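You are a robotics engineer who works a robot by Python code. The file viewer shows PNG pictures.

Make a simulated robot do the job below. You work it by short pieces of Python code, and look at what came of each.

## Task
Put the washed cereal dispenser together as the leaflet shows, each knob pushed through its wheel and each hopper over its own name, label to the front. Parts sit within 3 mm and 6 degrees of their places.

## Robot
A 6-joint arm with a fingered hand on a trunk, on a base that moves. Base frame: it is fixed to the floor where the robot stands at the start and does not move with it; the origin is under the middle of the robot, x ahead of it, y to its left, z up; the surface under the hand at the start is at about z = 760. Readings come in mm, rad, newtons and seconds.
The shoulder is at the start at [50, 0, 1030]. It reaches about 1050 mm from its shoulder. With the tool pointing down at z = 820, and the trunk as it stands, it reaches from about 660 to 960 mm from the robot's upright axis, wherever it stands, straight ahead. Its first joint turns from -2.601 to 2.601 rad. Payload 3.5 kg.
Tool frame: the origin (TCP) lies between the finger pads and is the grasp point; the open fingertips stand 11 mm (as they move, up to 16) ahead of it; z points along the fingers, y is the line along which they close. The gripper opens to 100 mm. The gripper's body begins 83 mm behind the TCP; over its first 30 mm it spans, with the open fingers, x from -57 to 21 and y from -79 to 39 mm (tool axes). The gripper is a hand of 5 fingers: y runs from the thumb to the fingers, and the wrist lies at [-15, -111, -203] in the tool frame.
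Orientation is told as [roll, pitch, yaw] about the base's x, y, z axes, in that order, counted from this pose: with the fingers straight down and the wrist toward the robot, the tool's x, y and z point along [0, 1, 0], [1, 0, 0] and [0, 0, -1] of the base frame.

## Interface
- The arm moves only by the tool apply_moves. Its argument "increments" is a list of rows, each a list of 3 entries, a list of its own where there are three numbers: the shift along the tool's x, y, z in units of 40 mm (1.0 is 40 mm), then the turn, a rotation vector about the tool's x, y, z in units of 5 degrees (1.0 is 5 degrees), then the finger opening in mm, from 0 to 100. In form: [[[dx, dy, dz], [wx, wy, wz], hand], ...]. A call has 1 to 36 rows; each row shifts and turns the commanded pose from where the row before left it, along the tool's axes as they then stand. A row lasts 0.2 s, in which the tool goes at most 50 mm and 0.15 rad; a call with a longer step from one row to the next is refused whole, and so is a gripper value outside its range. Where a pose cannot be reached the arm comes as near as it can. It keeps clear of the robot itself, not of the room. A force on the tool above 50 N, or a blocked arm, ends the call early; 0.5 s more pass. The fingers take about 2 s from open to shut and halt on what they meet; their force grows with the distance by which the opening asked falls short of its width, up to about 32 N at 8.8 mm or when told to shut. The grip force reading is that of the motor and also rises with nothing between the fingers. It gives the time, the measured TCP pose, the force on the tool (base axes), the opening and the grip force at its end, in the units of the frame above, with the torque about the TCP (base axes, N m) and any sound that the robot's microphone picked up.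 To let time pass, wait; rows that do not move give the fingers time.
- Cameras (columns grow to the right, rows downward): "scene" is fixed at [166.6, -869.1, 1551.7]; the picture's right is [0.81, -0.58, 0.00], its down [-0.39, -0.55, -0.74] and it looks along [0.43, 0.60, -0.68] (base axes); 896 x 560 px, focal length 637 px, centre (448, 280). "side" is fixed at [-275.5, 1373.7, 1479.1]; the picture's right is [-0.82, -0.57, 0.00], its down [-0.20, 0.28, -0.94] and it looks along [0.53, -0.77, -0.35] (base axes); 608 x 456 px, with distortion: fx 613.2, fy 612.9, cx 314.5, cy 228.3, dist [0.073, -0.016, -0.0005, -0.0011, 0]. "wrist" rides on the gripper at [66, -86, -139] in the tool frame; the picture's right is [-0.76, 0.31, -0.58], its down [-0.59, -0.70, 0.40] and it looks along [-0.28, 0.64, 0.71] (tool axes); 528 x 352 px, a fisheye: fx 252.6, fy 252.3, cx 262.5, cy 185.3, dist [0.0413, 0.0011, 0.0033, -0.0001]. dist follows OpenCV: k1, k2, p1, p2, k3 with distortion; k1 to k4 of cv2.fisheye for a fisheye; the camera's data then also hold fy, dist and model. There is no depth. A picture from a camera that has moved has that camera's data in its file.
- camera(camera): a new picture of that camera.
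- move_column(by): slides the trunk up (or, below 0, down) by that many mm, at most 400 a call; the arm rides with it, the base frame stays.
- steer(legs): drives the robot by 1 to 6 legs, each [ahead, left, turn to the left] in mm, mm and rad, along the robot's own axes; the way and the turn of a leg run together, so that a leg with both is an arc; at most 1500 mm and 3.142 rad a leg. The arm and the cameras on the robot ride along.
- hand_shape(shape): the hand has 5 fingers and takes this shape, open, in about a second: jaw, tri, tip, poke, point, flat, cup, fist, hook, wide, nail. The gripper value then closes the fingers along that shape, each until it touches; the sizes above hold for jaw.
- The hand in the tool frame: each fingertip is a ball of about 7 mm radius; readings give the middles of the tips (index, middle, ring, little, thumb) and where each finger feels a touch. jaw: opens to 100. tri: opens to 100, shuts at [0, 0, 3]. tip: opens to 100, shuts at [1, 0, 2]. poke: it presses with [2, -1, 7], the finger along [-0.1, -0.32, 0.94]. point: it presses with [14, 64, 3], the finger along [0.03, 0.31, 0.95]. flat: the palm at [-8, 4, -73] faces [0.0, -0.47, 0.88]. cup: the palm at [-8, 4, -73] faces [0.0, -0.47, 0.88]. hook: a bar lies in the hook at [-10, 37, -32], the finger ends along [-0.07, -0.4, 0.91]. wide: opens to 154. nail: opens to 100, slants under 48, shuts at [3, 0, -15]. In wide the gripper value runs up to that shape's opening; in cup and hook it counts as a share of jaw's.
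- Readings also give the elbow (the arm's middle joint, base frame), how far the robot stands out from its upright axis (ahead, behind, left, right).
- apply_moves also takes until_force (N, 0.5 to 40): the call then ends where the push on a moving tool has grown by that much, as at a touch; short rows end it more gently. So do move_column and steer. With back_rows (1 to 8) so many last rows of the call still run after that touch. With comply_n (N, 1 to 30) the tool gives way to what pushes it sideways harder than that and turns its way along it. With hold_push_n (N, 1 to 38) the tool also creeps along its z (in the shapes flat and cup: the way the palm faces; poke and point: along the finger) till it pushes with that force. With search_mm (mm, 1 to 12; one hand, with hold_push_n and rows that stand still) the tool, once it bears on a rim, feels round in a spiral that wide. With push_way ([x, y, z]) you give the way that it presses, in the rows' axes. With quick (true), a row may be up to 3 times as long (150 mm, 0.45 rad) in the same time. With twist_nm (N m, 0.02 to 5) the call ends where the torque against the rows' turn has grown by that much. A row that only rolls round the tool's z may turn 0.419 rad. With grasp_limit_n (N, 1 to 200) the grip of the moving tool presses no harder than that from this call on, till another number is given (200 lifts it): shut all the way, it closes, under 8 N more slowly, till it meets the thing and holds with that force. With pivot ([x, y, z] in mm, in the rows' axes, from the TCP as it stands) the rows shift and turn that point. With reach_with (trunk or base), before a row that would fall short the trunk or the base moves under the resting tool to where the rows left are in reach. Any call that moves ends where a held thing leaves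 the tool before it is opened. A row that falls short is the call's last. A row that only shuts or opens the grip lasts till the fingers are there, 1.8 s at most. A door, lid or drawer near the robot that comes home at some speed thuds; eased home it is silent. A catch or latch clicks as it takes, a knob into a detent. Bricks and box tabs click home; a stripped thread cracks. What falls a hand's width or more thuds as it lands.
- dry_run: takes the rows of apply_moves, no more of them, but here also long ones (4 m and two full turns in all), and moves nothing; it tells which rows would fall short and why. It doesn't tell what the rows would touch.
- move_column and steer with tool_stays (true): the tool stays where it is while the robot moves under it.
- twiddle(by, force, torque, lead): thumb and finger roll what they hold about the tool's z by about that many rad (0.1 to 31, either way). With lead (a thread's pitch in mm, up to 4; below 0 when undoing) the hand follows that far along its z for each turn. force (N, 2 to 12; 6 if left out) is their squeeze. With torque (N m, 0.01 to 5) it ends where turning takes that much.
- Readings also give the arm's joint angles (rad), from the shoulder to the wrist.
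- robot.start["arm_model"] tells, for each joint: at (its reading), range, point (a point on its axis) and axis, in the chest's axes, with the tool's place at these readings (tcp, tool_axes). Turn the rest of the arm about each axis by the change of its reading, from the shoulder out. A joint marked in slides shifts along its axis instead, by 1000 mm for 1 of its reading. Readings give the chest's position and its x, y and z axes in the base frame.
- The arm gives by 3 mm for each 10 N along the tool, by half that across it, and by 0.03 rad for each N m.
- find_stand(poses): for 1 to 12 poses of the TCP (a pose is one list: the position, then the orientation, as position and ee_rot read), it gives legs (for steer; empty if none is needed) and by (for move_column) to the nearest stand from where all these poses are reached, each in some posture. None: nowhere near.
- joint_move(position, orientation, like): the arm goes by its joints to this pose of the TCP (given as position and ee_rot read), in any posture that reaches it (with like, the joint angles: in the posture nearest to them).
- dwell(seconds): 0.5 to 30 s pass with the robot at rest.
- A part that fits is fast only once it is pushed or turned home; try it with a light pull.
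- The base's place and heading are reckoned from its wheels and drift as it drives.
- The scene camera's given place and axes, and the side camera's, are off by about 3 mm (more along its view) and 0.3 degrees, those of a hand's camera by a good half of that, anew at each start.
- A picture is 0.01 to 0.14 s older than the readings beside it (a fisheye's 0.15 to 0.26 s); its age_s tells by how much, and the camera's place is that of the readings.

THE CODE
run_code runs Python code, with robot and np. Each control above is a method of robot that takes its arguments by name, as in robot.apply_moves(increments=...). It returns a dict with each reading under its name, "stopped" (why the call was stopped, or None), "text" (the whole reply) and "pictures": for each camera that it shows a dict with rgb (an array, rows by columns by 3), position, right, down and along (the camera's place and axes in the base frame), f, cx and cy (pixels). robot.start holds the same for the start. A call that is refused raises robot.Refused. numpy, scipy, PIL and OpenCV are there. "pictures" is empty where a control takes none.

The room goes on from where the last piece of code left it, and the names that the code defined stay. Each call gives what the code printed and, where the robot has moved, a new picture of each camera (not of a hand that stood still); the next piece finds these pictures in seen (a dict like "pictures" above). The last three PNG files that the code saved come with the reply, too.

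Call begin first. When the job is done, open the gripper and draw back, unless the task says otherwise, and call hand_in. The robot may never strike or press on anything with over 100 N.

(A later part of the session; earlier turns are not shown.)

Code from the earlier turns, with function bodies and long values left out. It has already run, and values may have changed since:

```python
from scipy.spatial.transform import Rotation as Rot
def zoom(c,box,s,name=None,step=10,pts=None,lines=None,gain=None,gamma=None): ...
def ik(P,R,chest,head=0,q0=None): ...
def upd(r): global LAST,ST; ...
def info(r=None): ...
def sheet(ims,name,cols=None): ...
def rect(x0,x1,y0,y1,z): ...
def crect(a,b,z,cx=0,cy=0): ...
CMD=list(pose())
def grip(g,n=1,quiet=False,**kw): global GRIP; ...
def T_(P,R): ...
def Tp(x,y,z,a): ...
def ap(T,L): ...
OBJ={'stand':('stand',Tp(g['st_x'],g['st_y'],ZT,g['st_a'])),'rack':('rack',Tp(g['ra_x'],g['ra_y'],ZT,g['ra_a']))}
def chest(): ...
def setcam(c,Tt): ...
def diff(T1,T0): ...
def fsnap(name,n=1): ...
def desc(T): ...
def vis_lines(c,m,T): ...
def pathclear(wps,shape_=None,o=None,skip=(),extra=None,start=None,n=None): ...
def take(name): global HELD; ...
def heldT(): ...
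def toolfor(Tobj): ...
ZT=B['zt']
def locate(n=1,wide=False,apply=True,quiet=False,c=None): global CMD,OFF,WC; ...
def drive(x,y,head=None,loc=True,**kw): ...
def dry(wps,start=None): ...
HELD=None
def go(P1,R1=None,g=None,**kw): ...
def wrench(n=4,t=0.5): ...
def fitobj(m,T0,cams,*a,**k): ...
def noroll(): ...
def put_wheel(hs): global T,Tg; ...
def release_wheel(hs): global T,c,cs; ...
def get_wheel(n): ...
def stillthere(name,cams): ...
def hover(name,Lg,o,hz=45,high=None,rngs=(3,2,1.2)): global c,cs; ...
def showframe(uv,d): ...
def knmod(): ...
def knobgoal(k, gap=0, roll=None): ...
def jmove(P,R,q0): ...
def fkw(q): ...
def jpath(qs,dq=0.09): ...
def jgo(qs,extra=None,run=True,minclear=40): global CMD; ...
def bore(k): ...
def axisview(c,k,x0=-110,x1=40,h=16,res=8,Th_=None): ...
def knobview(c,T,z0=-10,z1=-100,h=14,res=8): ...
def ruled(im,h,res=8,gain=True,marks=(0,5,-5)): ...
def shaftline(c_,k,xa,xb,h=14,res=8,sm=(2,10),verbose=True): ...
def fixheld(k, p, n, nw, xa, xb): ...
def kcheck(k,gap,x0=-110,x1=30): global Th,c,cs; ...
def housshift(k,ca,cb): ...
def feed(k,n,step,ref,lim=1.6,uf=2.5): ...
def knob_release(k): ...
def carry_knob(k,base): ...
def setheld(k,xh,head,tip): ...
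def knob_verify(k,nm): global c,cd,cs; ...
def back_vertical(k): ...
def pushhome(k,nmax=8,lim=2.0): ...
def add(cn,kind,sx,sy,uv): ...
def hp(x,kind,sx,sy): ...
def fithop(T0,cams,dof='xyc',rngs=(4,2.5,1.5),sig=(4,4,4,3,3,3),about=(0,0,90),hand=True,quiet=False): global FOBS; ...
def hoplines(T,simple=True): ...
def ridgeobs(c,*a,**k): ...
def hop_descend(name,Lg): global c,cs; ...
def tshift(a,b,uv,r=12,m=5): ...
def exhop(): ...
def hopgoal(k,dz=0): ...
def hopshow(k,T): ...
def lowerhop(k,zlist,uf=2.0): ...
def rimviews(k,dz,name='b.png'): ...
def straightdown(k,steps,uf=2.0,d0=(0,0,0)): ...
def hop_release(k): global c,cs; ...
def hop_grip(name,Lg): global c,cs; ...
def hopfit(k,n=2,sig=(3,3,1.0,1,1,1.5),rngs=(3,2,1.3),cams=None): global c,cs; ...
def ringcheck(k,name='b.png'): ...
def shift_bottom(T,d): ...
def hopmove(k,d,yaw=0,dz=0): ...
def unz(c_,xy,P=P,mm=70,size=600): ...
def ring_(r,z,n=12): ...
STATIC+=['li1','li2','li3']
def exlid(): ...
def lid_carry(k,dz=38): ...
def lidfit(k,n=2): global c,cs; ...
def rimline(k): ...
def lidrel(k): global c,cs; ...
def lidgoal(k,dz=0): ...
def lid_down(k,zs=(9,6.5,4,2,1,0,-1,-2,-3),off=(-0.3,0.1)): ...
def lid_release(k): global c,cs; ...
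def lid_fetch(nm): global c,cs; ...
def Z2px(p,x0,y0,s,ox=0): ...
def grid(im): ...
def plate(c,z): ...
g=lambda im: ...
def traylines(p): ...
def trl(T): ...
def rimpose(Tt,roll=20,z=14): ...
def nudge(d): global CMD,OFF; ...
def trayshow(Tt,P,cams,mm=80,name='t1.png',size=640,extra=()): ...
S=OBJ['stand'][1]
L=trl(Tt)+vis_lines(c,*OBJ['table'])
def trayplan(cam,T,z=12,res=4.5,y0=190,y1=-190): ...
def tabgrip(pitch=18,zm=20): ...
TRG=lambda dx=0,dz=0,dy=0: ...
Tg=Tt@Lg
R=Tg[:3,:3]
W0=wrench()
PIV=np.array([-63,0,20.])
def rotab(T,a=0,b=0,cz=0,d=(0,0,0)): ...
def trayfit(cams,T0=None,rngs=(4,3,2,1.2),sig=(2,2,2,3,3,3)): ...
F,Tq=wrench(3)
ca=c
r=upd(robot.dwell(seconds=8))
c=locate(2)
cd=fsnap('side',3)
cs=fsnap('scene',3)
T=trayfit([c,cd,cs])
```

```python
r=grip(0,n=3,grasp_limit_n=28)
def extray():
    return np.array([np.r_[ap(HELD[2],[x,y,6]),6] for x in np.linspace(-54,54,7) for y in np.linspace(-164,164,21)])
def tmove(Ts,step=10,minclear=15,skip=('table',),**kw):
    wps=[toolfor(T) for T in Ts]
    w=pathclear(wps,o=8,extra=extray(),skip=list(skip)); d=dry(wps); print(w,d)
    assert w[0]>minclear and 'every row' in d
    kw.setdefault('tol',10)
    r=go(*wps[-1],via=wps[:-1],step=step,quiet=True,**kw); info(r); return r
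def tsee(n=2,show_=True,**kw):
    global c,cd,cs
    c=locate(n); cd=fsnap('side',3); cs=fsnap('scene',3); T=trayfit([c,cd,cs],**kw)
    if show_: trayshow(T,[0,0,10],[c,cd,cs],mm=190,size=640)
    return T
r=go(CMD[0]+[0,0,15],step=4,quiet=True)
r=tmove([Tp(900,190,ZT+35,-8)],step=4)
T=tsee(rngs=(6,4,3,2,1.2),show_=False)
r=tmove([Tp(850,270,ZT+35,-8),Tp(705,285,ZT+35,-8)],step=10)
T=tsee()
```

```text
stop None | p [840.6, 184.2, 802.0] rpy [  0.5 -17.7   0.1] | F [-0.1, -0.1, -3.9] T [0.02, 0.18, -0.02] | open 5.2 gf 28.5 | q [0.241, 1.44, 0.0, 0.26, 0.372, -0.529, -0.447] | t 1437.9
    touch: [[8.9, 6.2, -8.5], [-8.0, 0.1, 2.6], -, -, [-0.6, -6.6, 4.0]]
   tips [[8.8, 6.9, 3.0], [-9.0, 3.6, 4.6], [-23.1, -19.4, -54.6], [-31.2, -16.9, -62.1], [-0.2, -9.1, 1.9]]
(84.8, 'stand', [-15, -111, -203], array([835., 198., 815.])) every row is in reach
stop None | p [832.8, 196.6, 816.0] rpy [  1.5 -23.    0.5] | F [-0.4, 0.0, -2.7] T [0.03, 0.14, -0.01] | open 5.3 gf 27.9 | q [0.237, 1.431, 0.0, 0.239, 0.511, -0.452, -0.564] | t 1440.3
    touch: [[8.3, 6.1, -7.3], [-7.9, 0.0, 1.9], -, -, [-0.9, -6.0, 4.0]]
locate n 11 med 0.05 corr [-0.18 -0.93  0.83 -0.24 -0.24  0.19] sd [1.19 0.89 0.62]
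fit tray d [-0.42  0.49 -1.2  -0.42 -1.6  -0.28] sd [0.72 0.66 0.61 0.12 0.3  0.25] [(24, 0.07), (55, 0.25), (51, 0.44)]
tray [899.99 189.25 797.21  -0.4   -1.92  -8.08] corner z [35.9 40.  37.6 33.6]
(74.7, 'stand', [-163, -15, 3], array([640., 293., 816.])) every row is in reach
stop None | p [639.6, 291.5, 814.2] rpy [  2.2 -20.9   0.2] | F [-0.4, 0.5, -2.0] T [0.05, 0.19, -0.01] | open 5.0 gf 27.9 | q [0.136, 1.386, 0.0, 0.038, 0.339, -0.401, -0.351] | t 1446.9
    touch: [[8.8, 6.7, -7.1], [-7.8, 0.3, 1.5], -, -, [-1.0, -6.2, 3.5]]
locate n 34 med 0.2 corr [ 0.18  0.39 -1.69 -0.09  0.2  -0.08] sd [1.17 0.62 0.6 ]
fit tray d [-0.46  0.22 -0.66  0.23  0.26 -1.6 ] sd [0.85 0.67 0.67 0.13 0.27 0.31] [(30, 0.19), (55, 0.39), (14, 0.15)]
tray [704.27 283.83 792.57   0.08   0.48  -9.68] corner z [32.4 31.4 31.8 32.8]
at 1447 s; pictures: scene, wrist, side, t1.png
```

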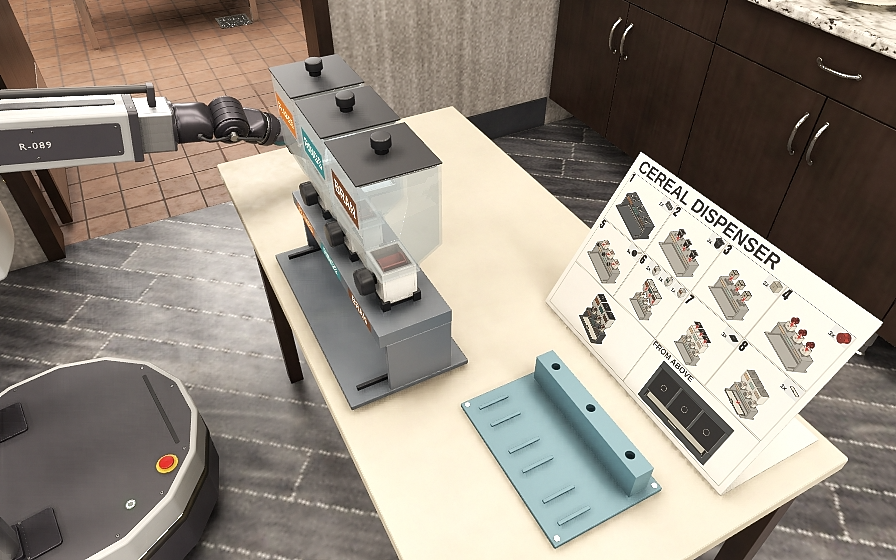

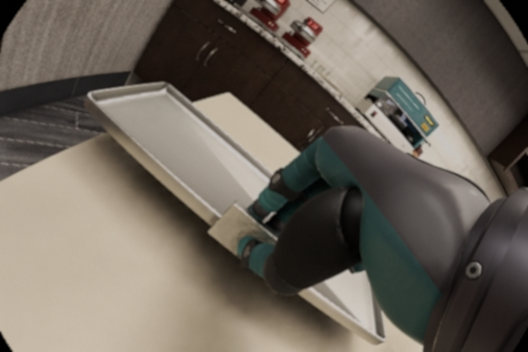

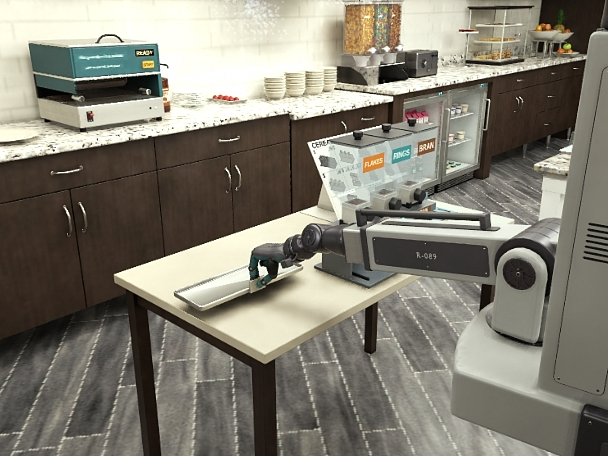

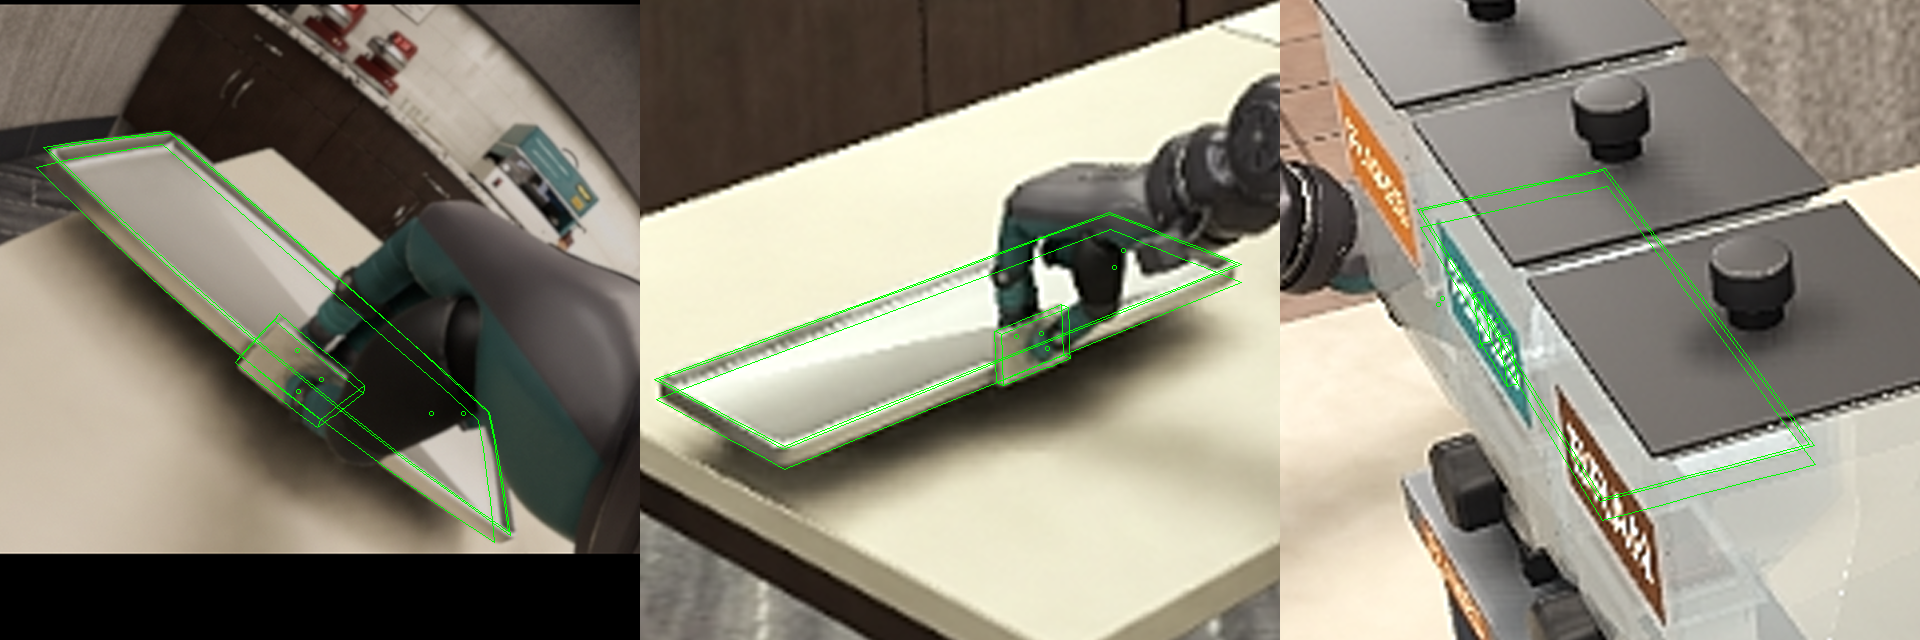

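```python
Tb=T_(*CMD)
print(ik(CMD[0],CMD[1],np.array([-350,70,1058]),0.02))
r=drive(-350,70,loc=False,tool_stays=True,until_force=15)
print(diff(T_(*CMD),Tb))
c=locate(2,wide=True)
T=tsee()
```

```text
(array([-0.24,  1.45,  0.  ,  0.32, -0.42, -0.49,  0.54]), True)
stop None | p [633.0, 284.0, 813.5] rpy [  2.3 -21.2   0.1] | F [0.1, 0.3, -3.4] T [0.03, 0.17, 0.02] | open 3.3 gf 27.3 | q [-0.243, 1.449, 0.0, 0.316, -0.422, -0.48, 0.546] | t 1455.6
    touch: [[8.7, 6.2, -5.9], [-8.1, -0.7, 1.8], -, -, [-1.9, -5.5, 4.5]]
   base [-355.59   65.18    0.66]
[-5.61 -6.47 -0.71  0.05 -0.35 -0.16]
locate n 36 med 0.06 corr [-5.34  0.34  0.09  0.    0.02  0.1 ] sd [4.78 0.86 0.67]
locate n 36 med 0.06 corr [-0.07  0.04  0.03  0.   -0.    0.01] sd [1.17 0.64 0.59]
fit tray d [ 0.05  0.39 -0.89 -0.68 -1.19 -0.99] sd [0.8  0.64 0.67 0.14 0.27 0.27] [(31, 0.17), (46, 0.25), (9, 0.07)]
tray [693.63 276.8  792.89  -0.27  -1.14 -10.71] corner z [32.1 34.4 32.8 30.4]
at 1457 s; pictures: scene, wrist, side, t1.png
```

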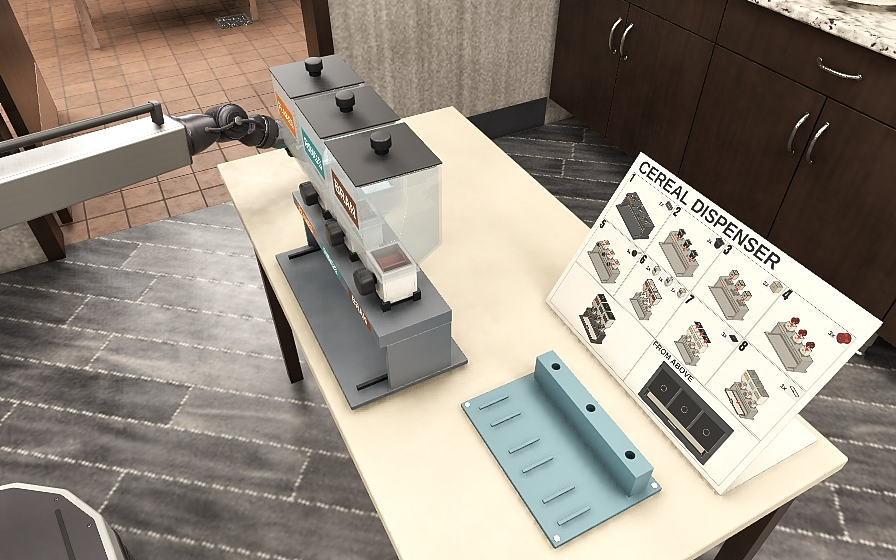

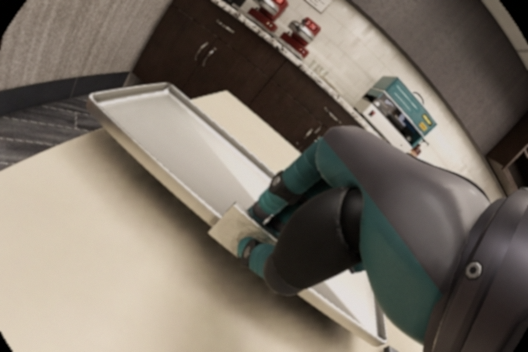

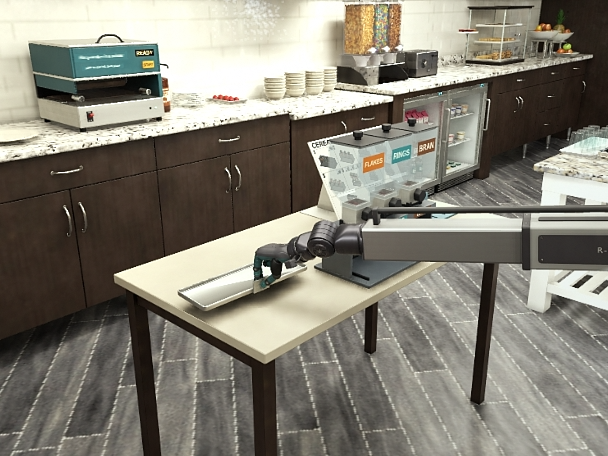

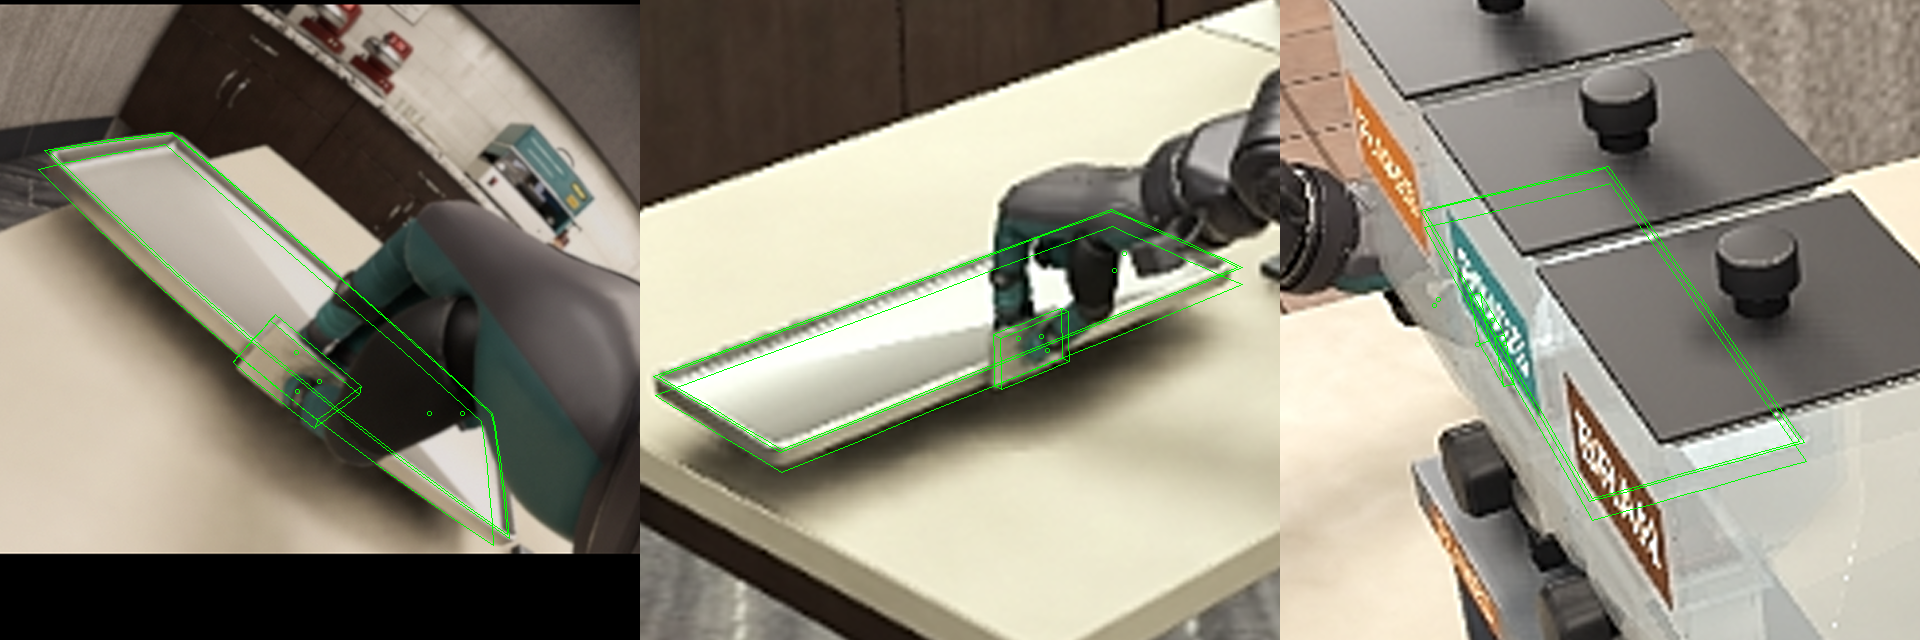

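```python
print(desc(np.linalg.inv(S)@heldT()))
SL=lambda x,y,z,yaw=0: S@Tp(x,y,z,yaw)
r=tmove([SL(100,435,45),SL(-135,435,45)],step=12)
c=locate(2,wide=True)
T=tsee(rngs=(6,4,3,2,1.2)); print(desc(np.linalg.inv(S)@T))
```

```text
[113.14 433.44  32.44  -0.27  -1.14  -2.74]
(66.0, 'stand', [-162, -22, 1], array([616., 287., 827.])) every row is in reach
stop None | p [386.0, 316.1, 827.9] rpy [  2.8 -20.1   2.5] | F [0.1, 0.1, -2.3] T [0.04, 0.16, 0.02] | open 3.1 gf 27.8 | q [-0.393, 1.433, 0.0, 0.094, -0.557, -0.529, 0.73] | t 1461.3
    touch: [[8.3, 6.2, -6.1], [-8.1, -0.9, 2.3], -, -, [-1.3, -5.6, 3.9]]
locate n 31 med 0.07 corr [-3.67 -0.08 -0.25 -0.01  0.17 -0.01] sd [6.39 2.55 0.68]
locate n 31 med 0.06 corr [-0.03 -0.03  0.06 -0.    0.    0.02] sd [1.19 0.95 0.65]
fit tray d [ 1.99  2.05 -1.44 -0.85  0.14  0.09] sd [0.53 0.74 0.58 0.09 0.25 0.2 ] [(30, 0.17), (17, 0.56), (55, 0.23)]
tray [446.29 314.5  803.6   -0.89   0.19  -7.88] corner z [46.  45.6 40.3 40.7]
[-137.04  436.47   43.15   -0.89    0.19    0.09]
at 1462 s; pictures: scene, wrist, side, t1.png
```

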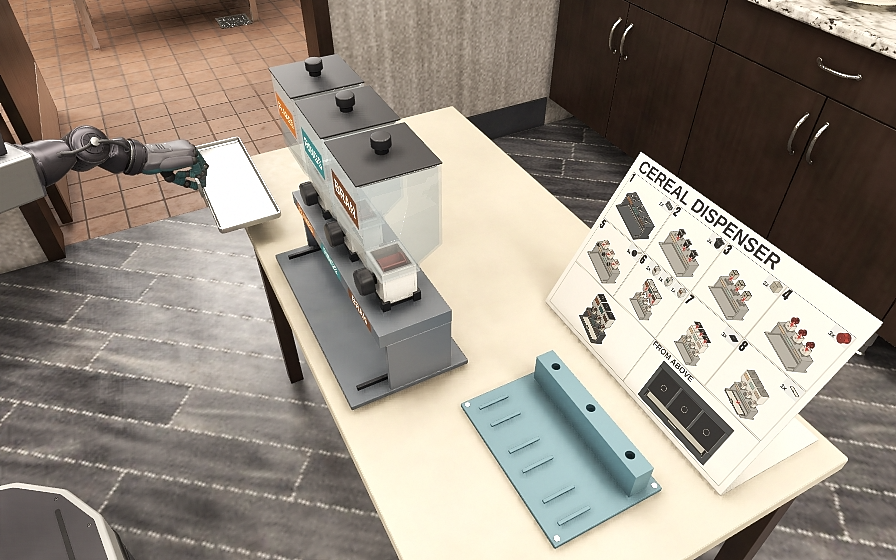

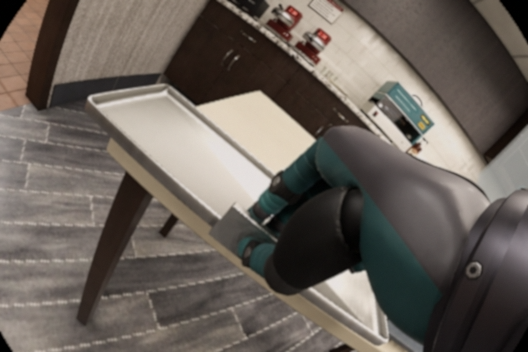

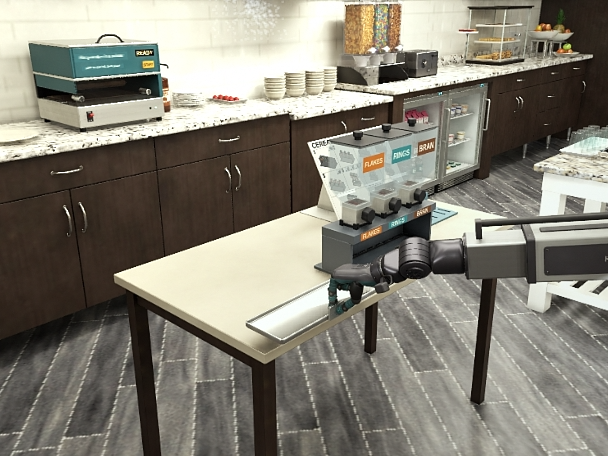

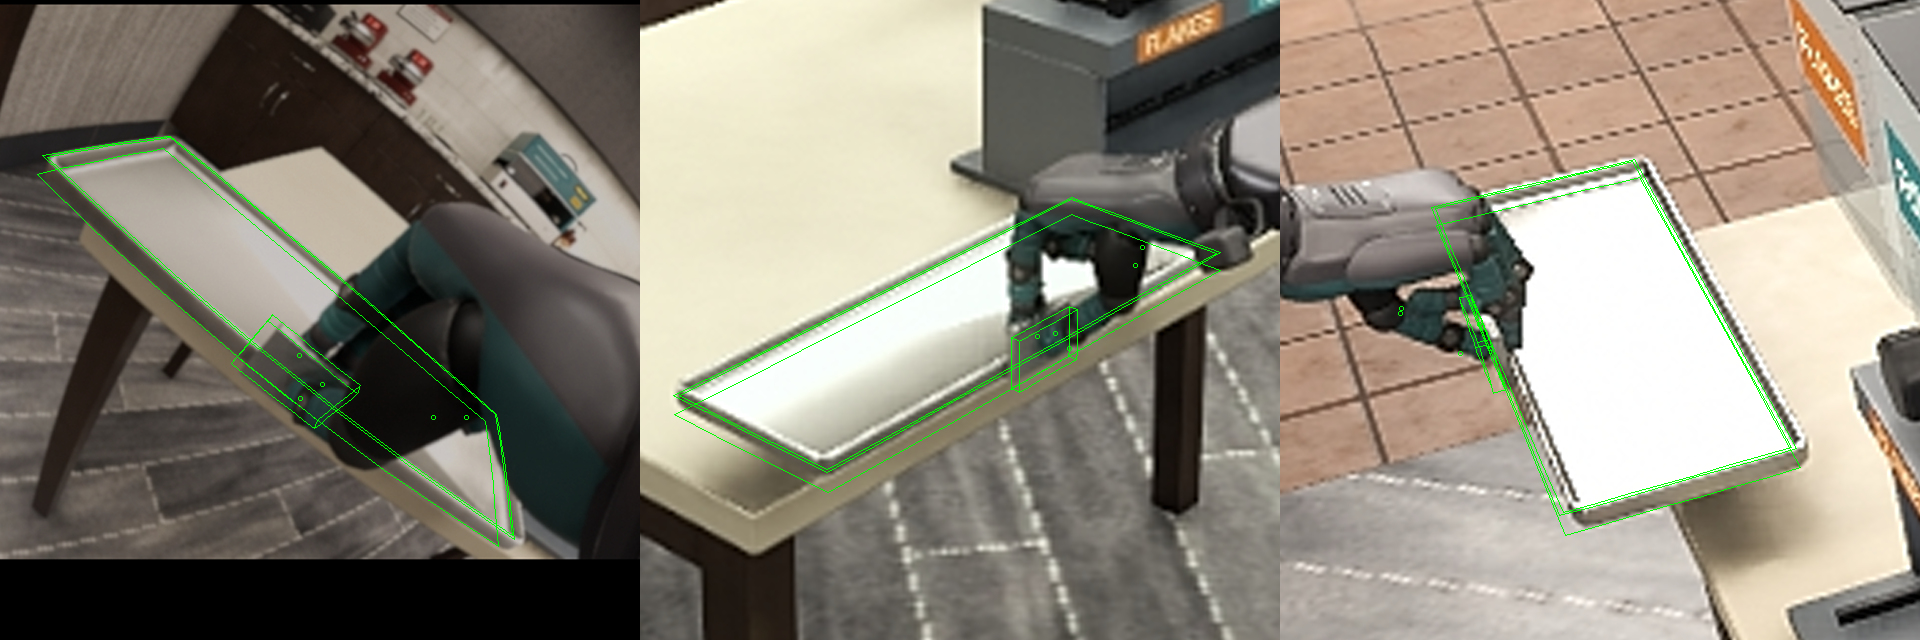

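```python
nudge(np.array([8.,0,0]))
r=tmove([SL(-140,435,47),SL(-140,150,47)],step=12,minclear=12)
c=locate(2,wide=True,apply=False)
r=tmove([SL(-140,0,47)],step=10,minclear=12)
c=locate(2,wide=True); c=locate(2,wide=True); cd=fsnap('side',3); cs=fsnap('scene',3)
L=[]
for n in STATIC: L+=vis_lines(c,*OBJ[n])
zoom(c,(0,0,528,352),3,'t2.png',step=20,lines=L+trl(heldT()),gamma=0.7)
trayshow(heldT(),[0,0,10],[cd,cs],mm=190,size=900)
```

```text
(33.2, 'stand', [-177, 63, 31], array([367., 248., 831.])) would fall short: row 6 (row 6: joint 3 at its end (1 is at the shoulder); short by 38.0 mm and 0.0 rad; the last pose is in reach with the trunk moved by 50.0 mm; with reach_with the robot looks for a place from which the rows are in reach)
Traceback (most recent call last):
  File "code229", line 2, in <module>
    r=tmove([SL(-140,435,47),SL(-140,150,47)],step=12,minclear=12)
  File "code226", line 7, in tmove
    assert w[0]>minclear and 'every row' in d
           ^^^^^^^^^^^^^^^^^^^^^^^^^^^^^^^^^^
AssertionError
at 1462 s; pictures: scene, wrist, side
```

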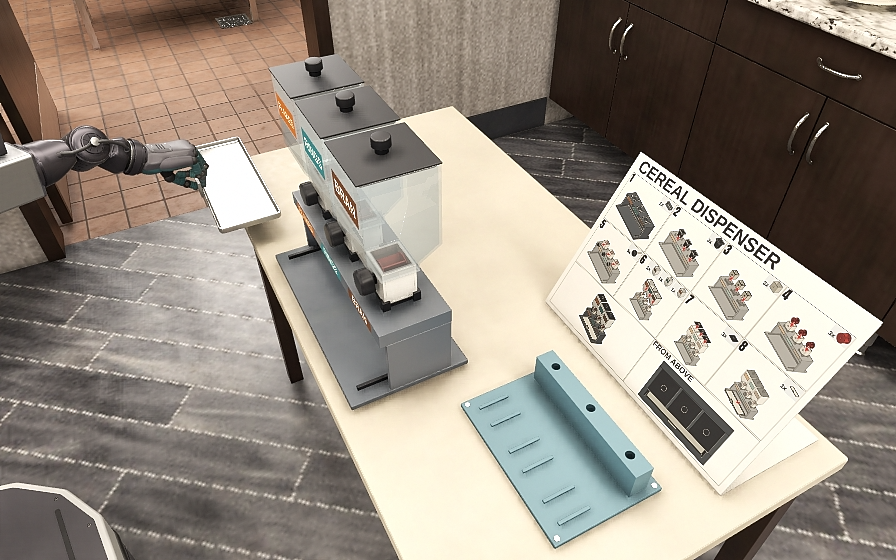

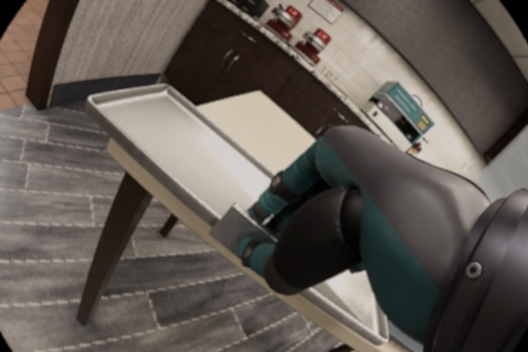

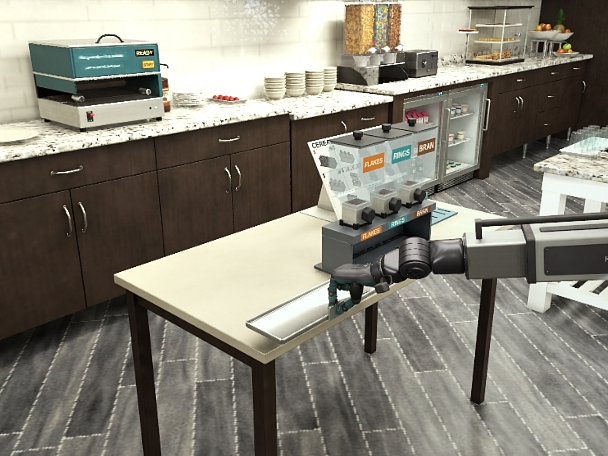

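```python
ch,h=chest(); print(ch,h)
for dch in ([0,0,0],[0,0,70],[-40,0,0],[-25,0,50]):
    print(dch)
    for T in (SL(-135,435,47),SL(-135,200,47),SL(-135,120,47),SL(-135,0,47),SL(-80,0,24),SL(-25,0,14)):
        P,R=toolfor(T); q,ok=ik(P,R,ch+dch,h); print('   ',q,ok)
```

```text
[-355.89   60.77 1058.9 ] 0.015168610063012873
[0, 0, 0]
    [-0.39  1.43  0.    0.09 -0.56 -0.52  0.74] True
    [ 0.04  1.41  0.    0.01  0.23 -0.42 -0.2 ] True
    [ 0.2   1.41  0.    0.    0.52 -0.48 -0.55] True
    [ 0.44  1.42  0.    0.02  0.79 -0.64 -0.91] True
    [ 0.42  1.39  0.    0.08  0.79 -0.6  -0.9 ] True
    [ 0.39  1.39  0.    0.14  0.77 -0.58 -0.87] True
[0, 0, 70]
    [-0.39  1.31  0.    0.1  -0.69 -0.42  0.89] True
    [ 0.04  1.27  0.    0.02  0.34 -0.29 -0.31] True
    [ 0.2   1.27  0.    0.02  0.7  -0.37 -0.75] True
    [ 0.44  1.28  0.    0.04  0.94 -0.55 -1.09] True
    [ 0.42  1.27  0.    0.1   0.93 -0.52 -1.07] True
    [ 0.39  1.28  0.    0.15  0.9  -0.51 -1.03] True
[-40, 0, 0]
    [-0.37  1.44  0.    0.12 -0.51 -0.52  0.69] True
    [ 0.03  1.42  0.    0.05  0.22 -0.43 -0.19] True
    [ 0.19  1.42  0.    0.04  0.49 -0.49 -0.51] True
    [ 0.41  1.43  0.    0.06  0.75 -0.62 -0.86] True
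    [ 0.39  1.4   0.    0.12  0.75 -0.59 -0.86] True
    [ 0.37  1.4   0.    0.17  0.74 -0.57 -0.83] True
[-25, 0, 50]
    [-0.38  1.36  0.    0.12 -0.61 -0.45  0.8 ] True
    [ 0.03  1.32  0.    0.04  0.29 -0.34 -0.26] True
    [ 0.19  1.32  0.    0.04  0.61 -0.4  -0.65] True
    [ 0.42  1.33  0.    0.06  0.86 -0.56 -0.99] True
    [ 0.4   1.31  0.    0.11  0.86 -0.53 -0.99] True
    [ 0.38  1.32  0.    0.17  0.84 -0.52 -0.95] True
at 1462 s; pictures: none, as the robot has not moved
```

```python
ch,h=chest()
r=drive(ch[0]-48,ch[1]-10,loc=False,tool_stays=True,until_force=15)
print(desc(np.linalg.inv(S)@heldT()))
r=tmove([SL(-140,435,47),SL(-140,150,47)],step=12,minclear=12)
c=locate(2,wide=True,apply=False)
L=[]
for n in STATIC: L+=vis_lines(c,*OBJ[n])
zoom(c,(0,0,528,352),3,'t2.png',step=20,lines=L,gamma=0.7)
cd=fsnap('side',3); cs=fsnap('scene',3)
trayshow(heldT(),[0,0,10],[cd,cs],mm=190,size=900)
```

```text
stop None | p [384.2, 314.4, 829.2] rpy [  2.9 -20.3   2.5] | F [0.3, -0.2, -3.4] T [-0.01, 0.17, -0.01] | open 3.1 gf 27.5 | q [-0.377, 1.442, 0.0, 0.14, -0.532, -0.525, 0.696] | t 1464.0
    touch: [[8.1, 4.9, -4.9], [-8.7, -1.5, 2.1], -, -, [-1.9, -5.5, 3.5]]
   base [-405.85   50.09    0.87]
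[-130.69  435.73   45.46   -0.77   -0.14    0.11]
(33.2, 'stand', [-177, 63, 31], array([367., 248., 831.])) every row is in reach
stop None | p [338.6, 34.0, 829.0] rpy [  3.6 -20.4   2.3] | F [0.0, 0.2, -2.8] T [0.0, 0.14, -0.02] | open 3.1 gf 27.9 | q [0.106, 1.419, 0.0, 0.049, 0.365, -0.45, -0.361] | t 1469.2
    touch: [[7.5, 6.3, -4.8], [-8.4, -0.9, 2.0], -, -, [-2.5, -6.7, 4.3]]
locate n 80 med 0.09 corr [-3.84 -0.21 -1.54 -0.1   0.07  0.18] sd [5.03 2.07 0.57]
at 1470 s; pictures: scene, wrist, side, t2.png, t1.png
```

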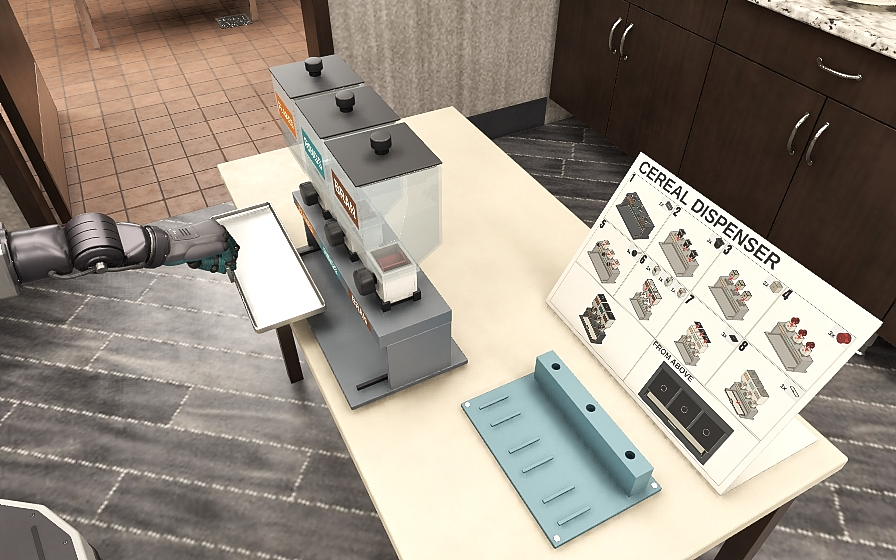

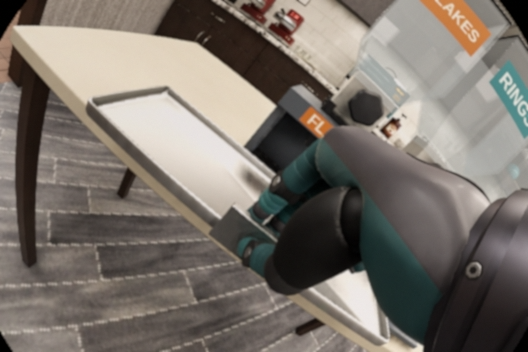

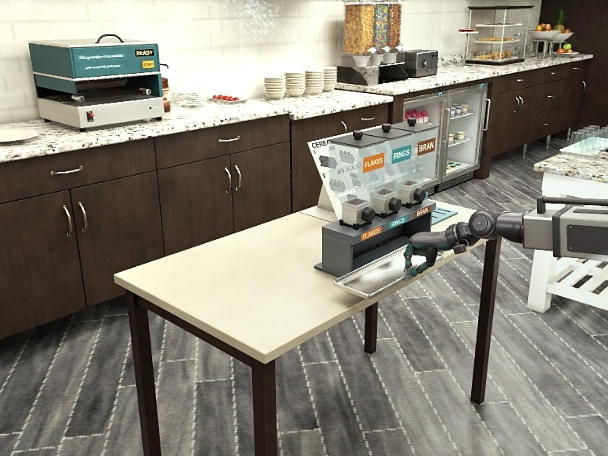

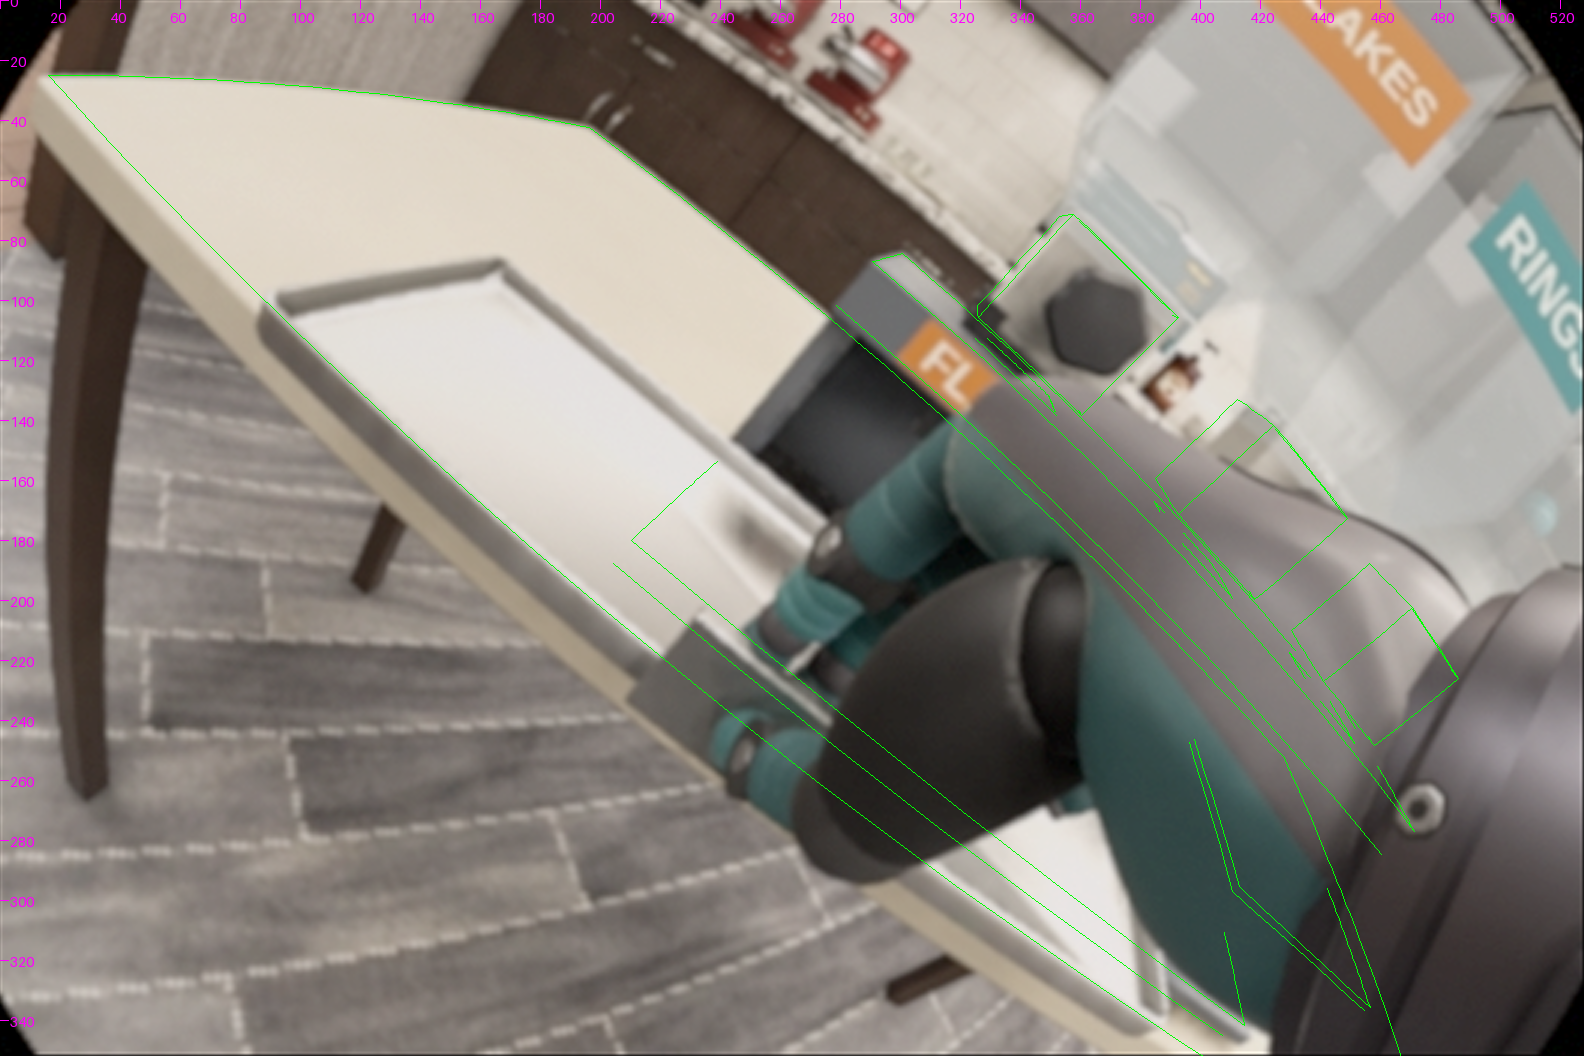

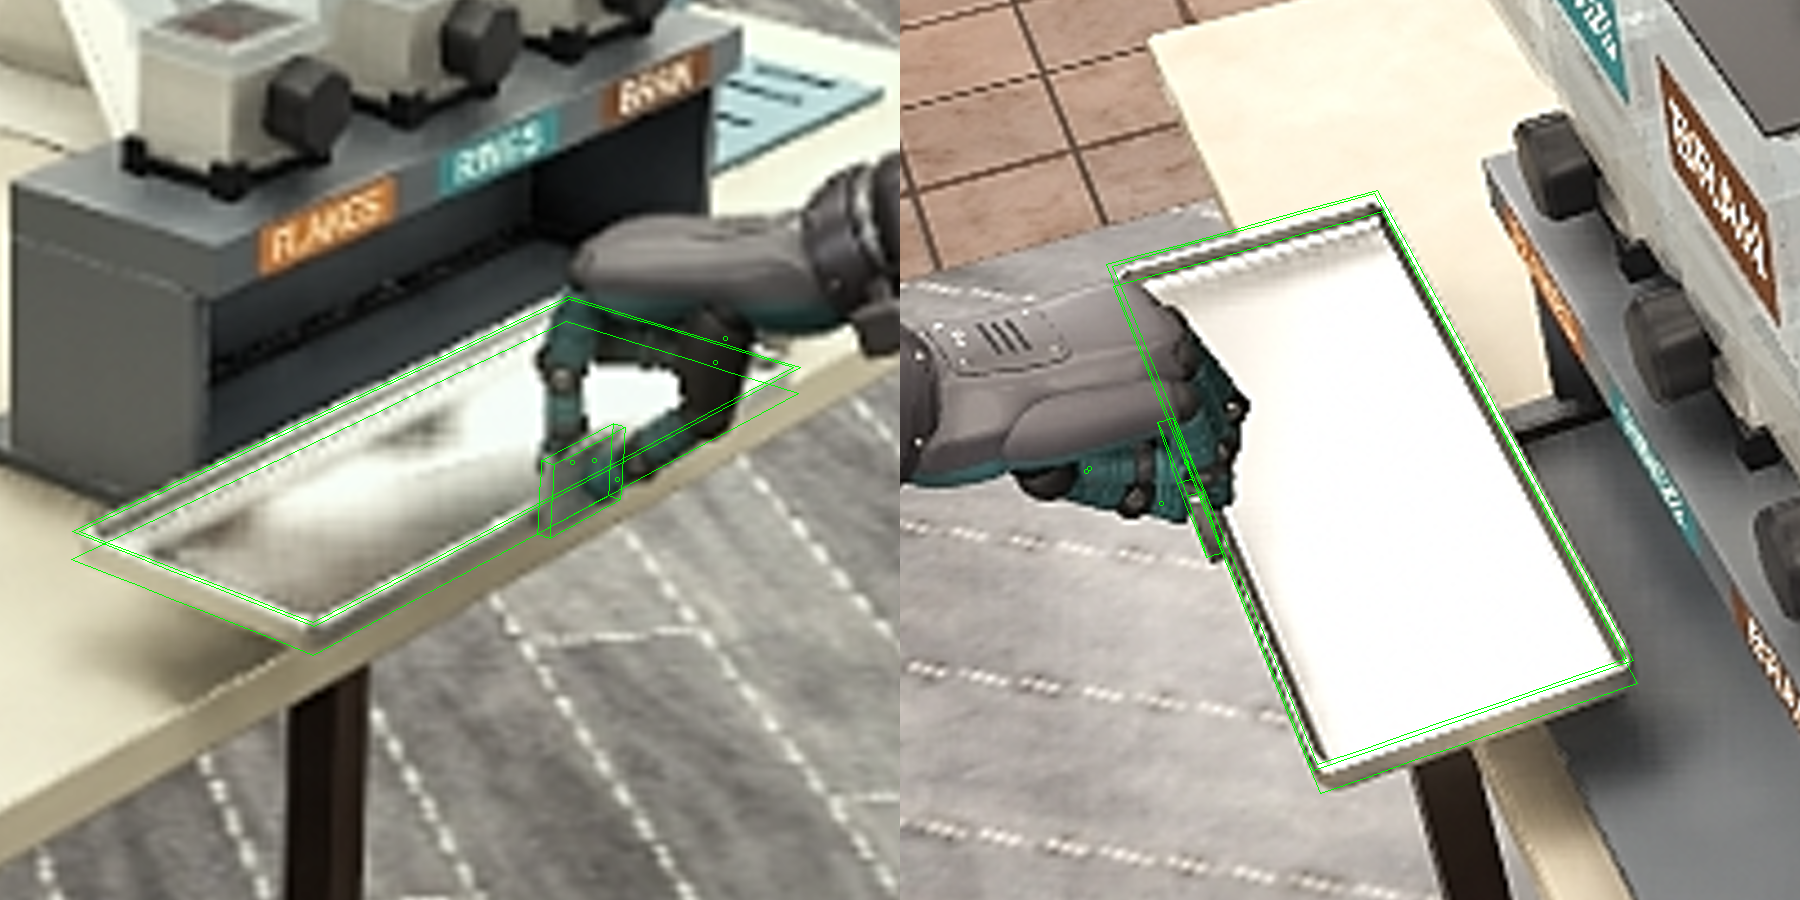

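```python
T=trayfit([setcam(c,T_(*CMD)),cd,cs],rngs=(3,2,1.2)); print(desc(np.linalg.inv(S)@T))
OBJ['standb']=('standb',S)
r=tmove([SL(-140,0,42),SL(-80,0,32)],step=10,minclear=4,skip=('table','stand'),until_force=5)
del OBJ['standb']
c=locate(2,wide=True,apply=False); cd=fsnap('side',2); cs=fsnap('scene',3)
def rails(h=6.5):
    Ls=[]
    for s in (1,-1):
        a,b=sorted([s*172,s*178]); Ls+=[rect(-90,42,a,b,13.8+h),rect(-90,42,a,b,13.8)]
    return [ap(S,np.array(l,float)) for l in Ls]
L=[]
for n in STATIC: L+=vis_lines(c,*OBJ[n])
zoom(c,(0,0,528,352),3,'t2.png',step=20,lines=L+rails(),gamma=0.7)
trayshow(heldT(),[0,0,10],[cd,cs],mm=190,size=900,extra=rails())
```

```text
fit tray d [ 0.47 -2.07 -1.14 -0.37 -0.13 -0.51] sd [0.45 0.62 0.58 0.09 0.26 0.19] [(30, 0.13), (52, 0.45), (57, 0.26)]
tray [404.05  28.46 806.51  -0.35  -0.18  -8.48] corner z [46.9 47.3 45.2 44.8]
[-139.19  147.34   46.06   -0.35   -0.18   -0.5 ]
(10.0, 'standb', [-183, 79, 36], array([ 356., -116.,  820.])) every row is in reach
stop None | p [377.5, -121.7, 815.9] rpy [  4.1 -20.2   2.6] | F [-0.8, 0.0, -3.1] T [0.04, 0.19, -0.01] | open 3.1 gf 28.6 | q [0.365, 1.415, 0.0, 0.122, 0.728, -0.593, -0.817] | t 1478.6
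    touch: [[8.1, 5.8, -6.5], [-7.4, -1.4, 2.0], -, -, [-1.0, -5.7, 3.8]]
locate n 52 med 0.14 corr [-3.59 -2.24 -1.83  0.01  0.03  0.15] sd [1.2  1.21 0.48]
at 1479 s; pictures: scene, wrist, side, t2.png, t1.png
```

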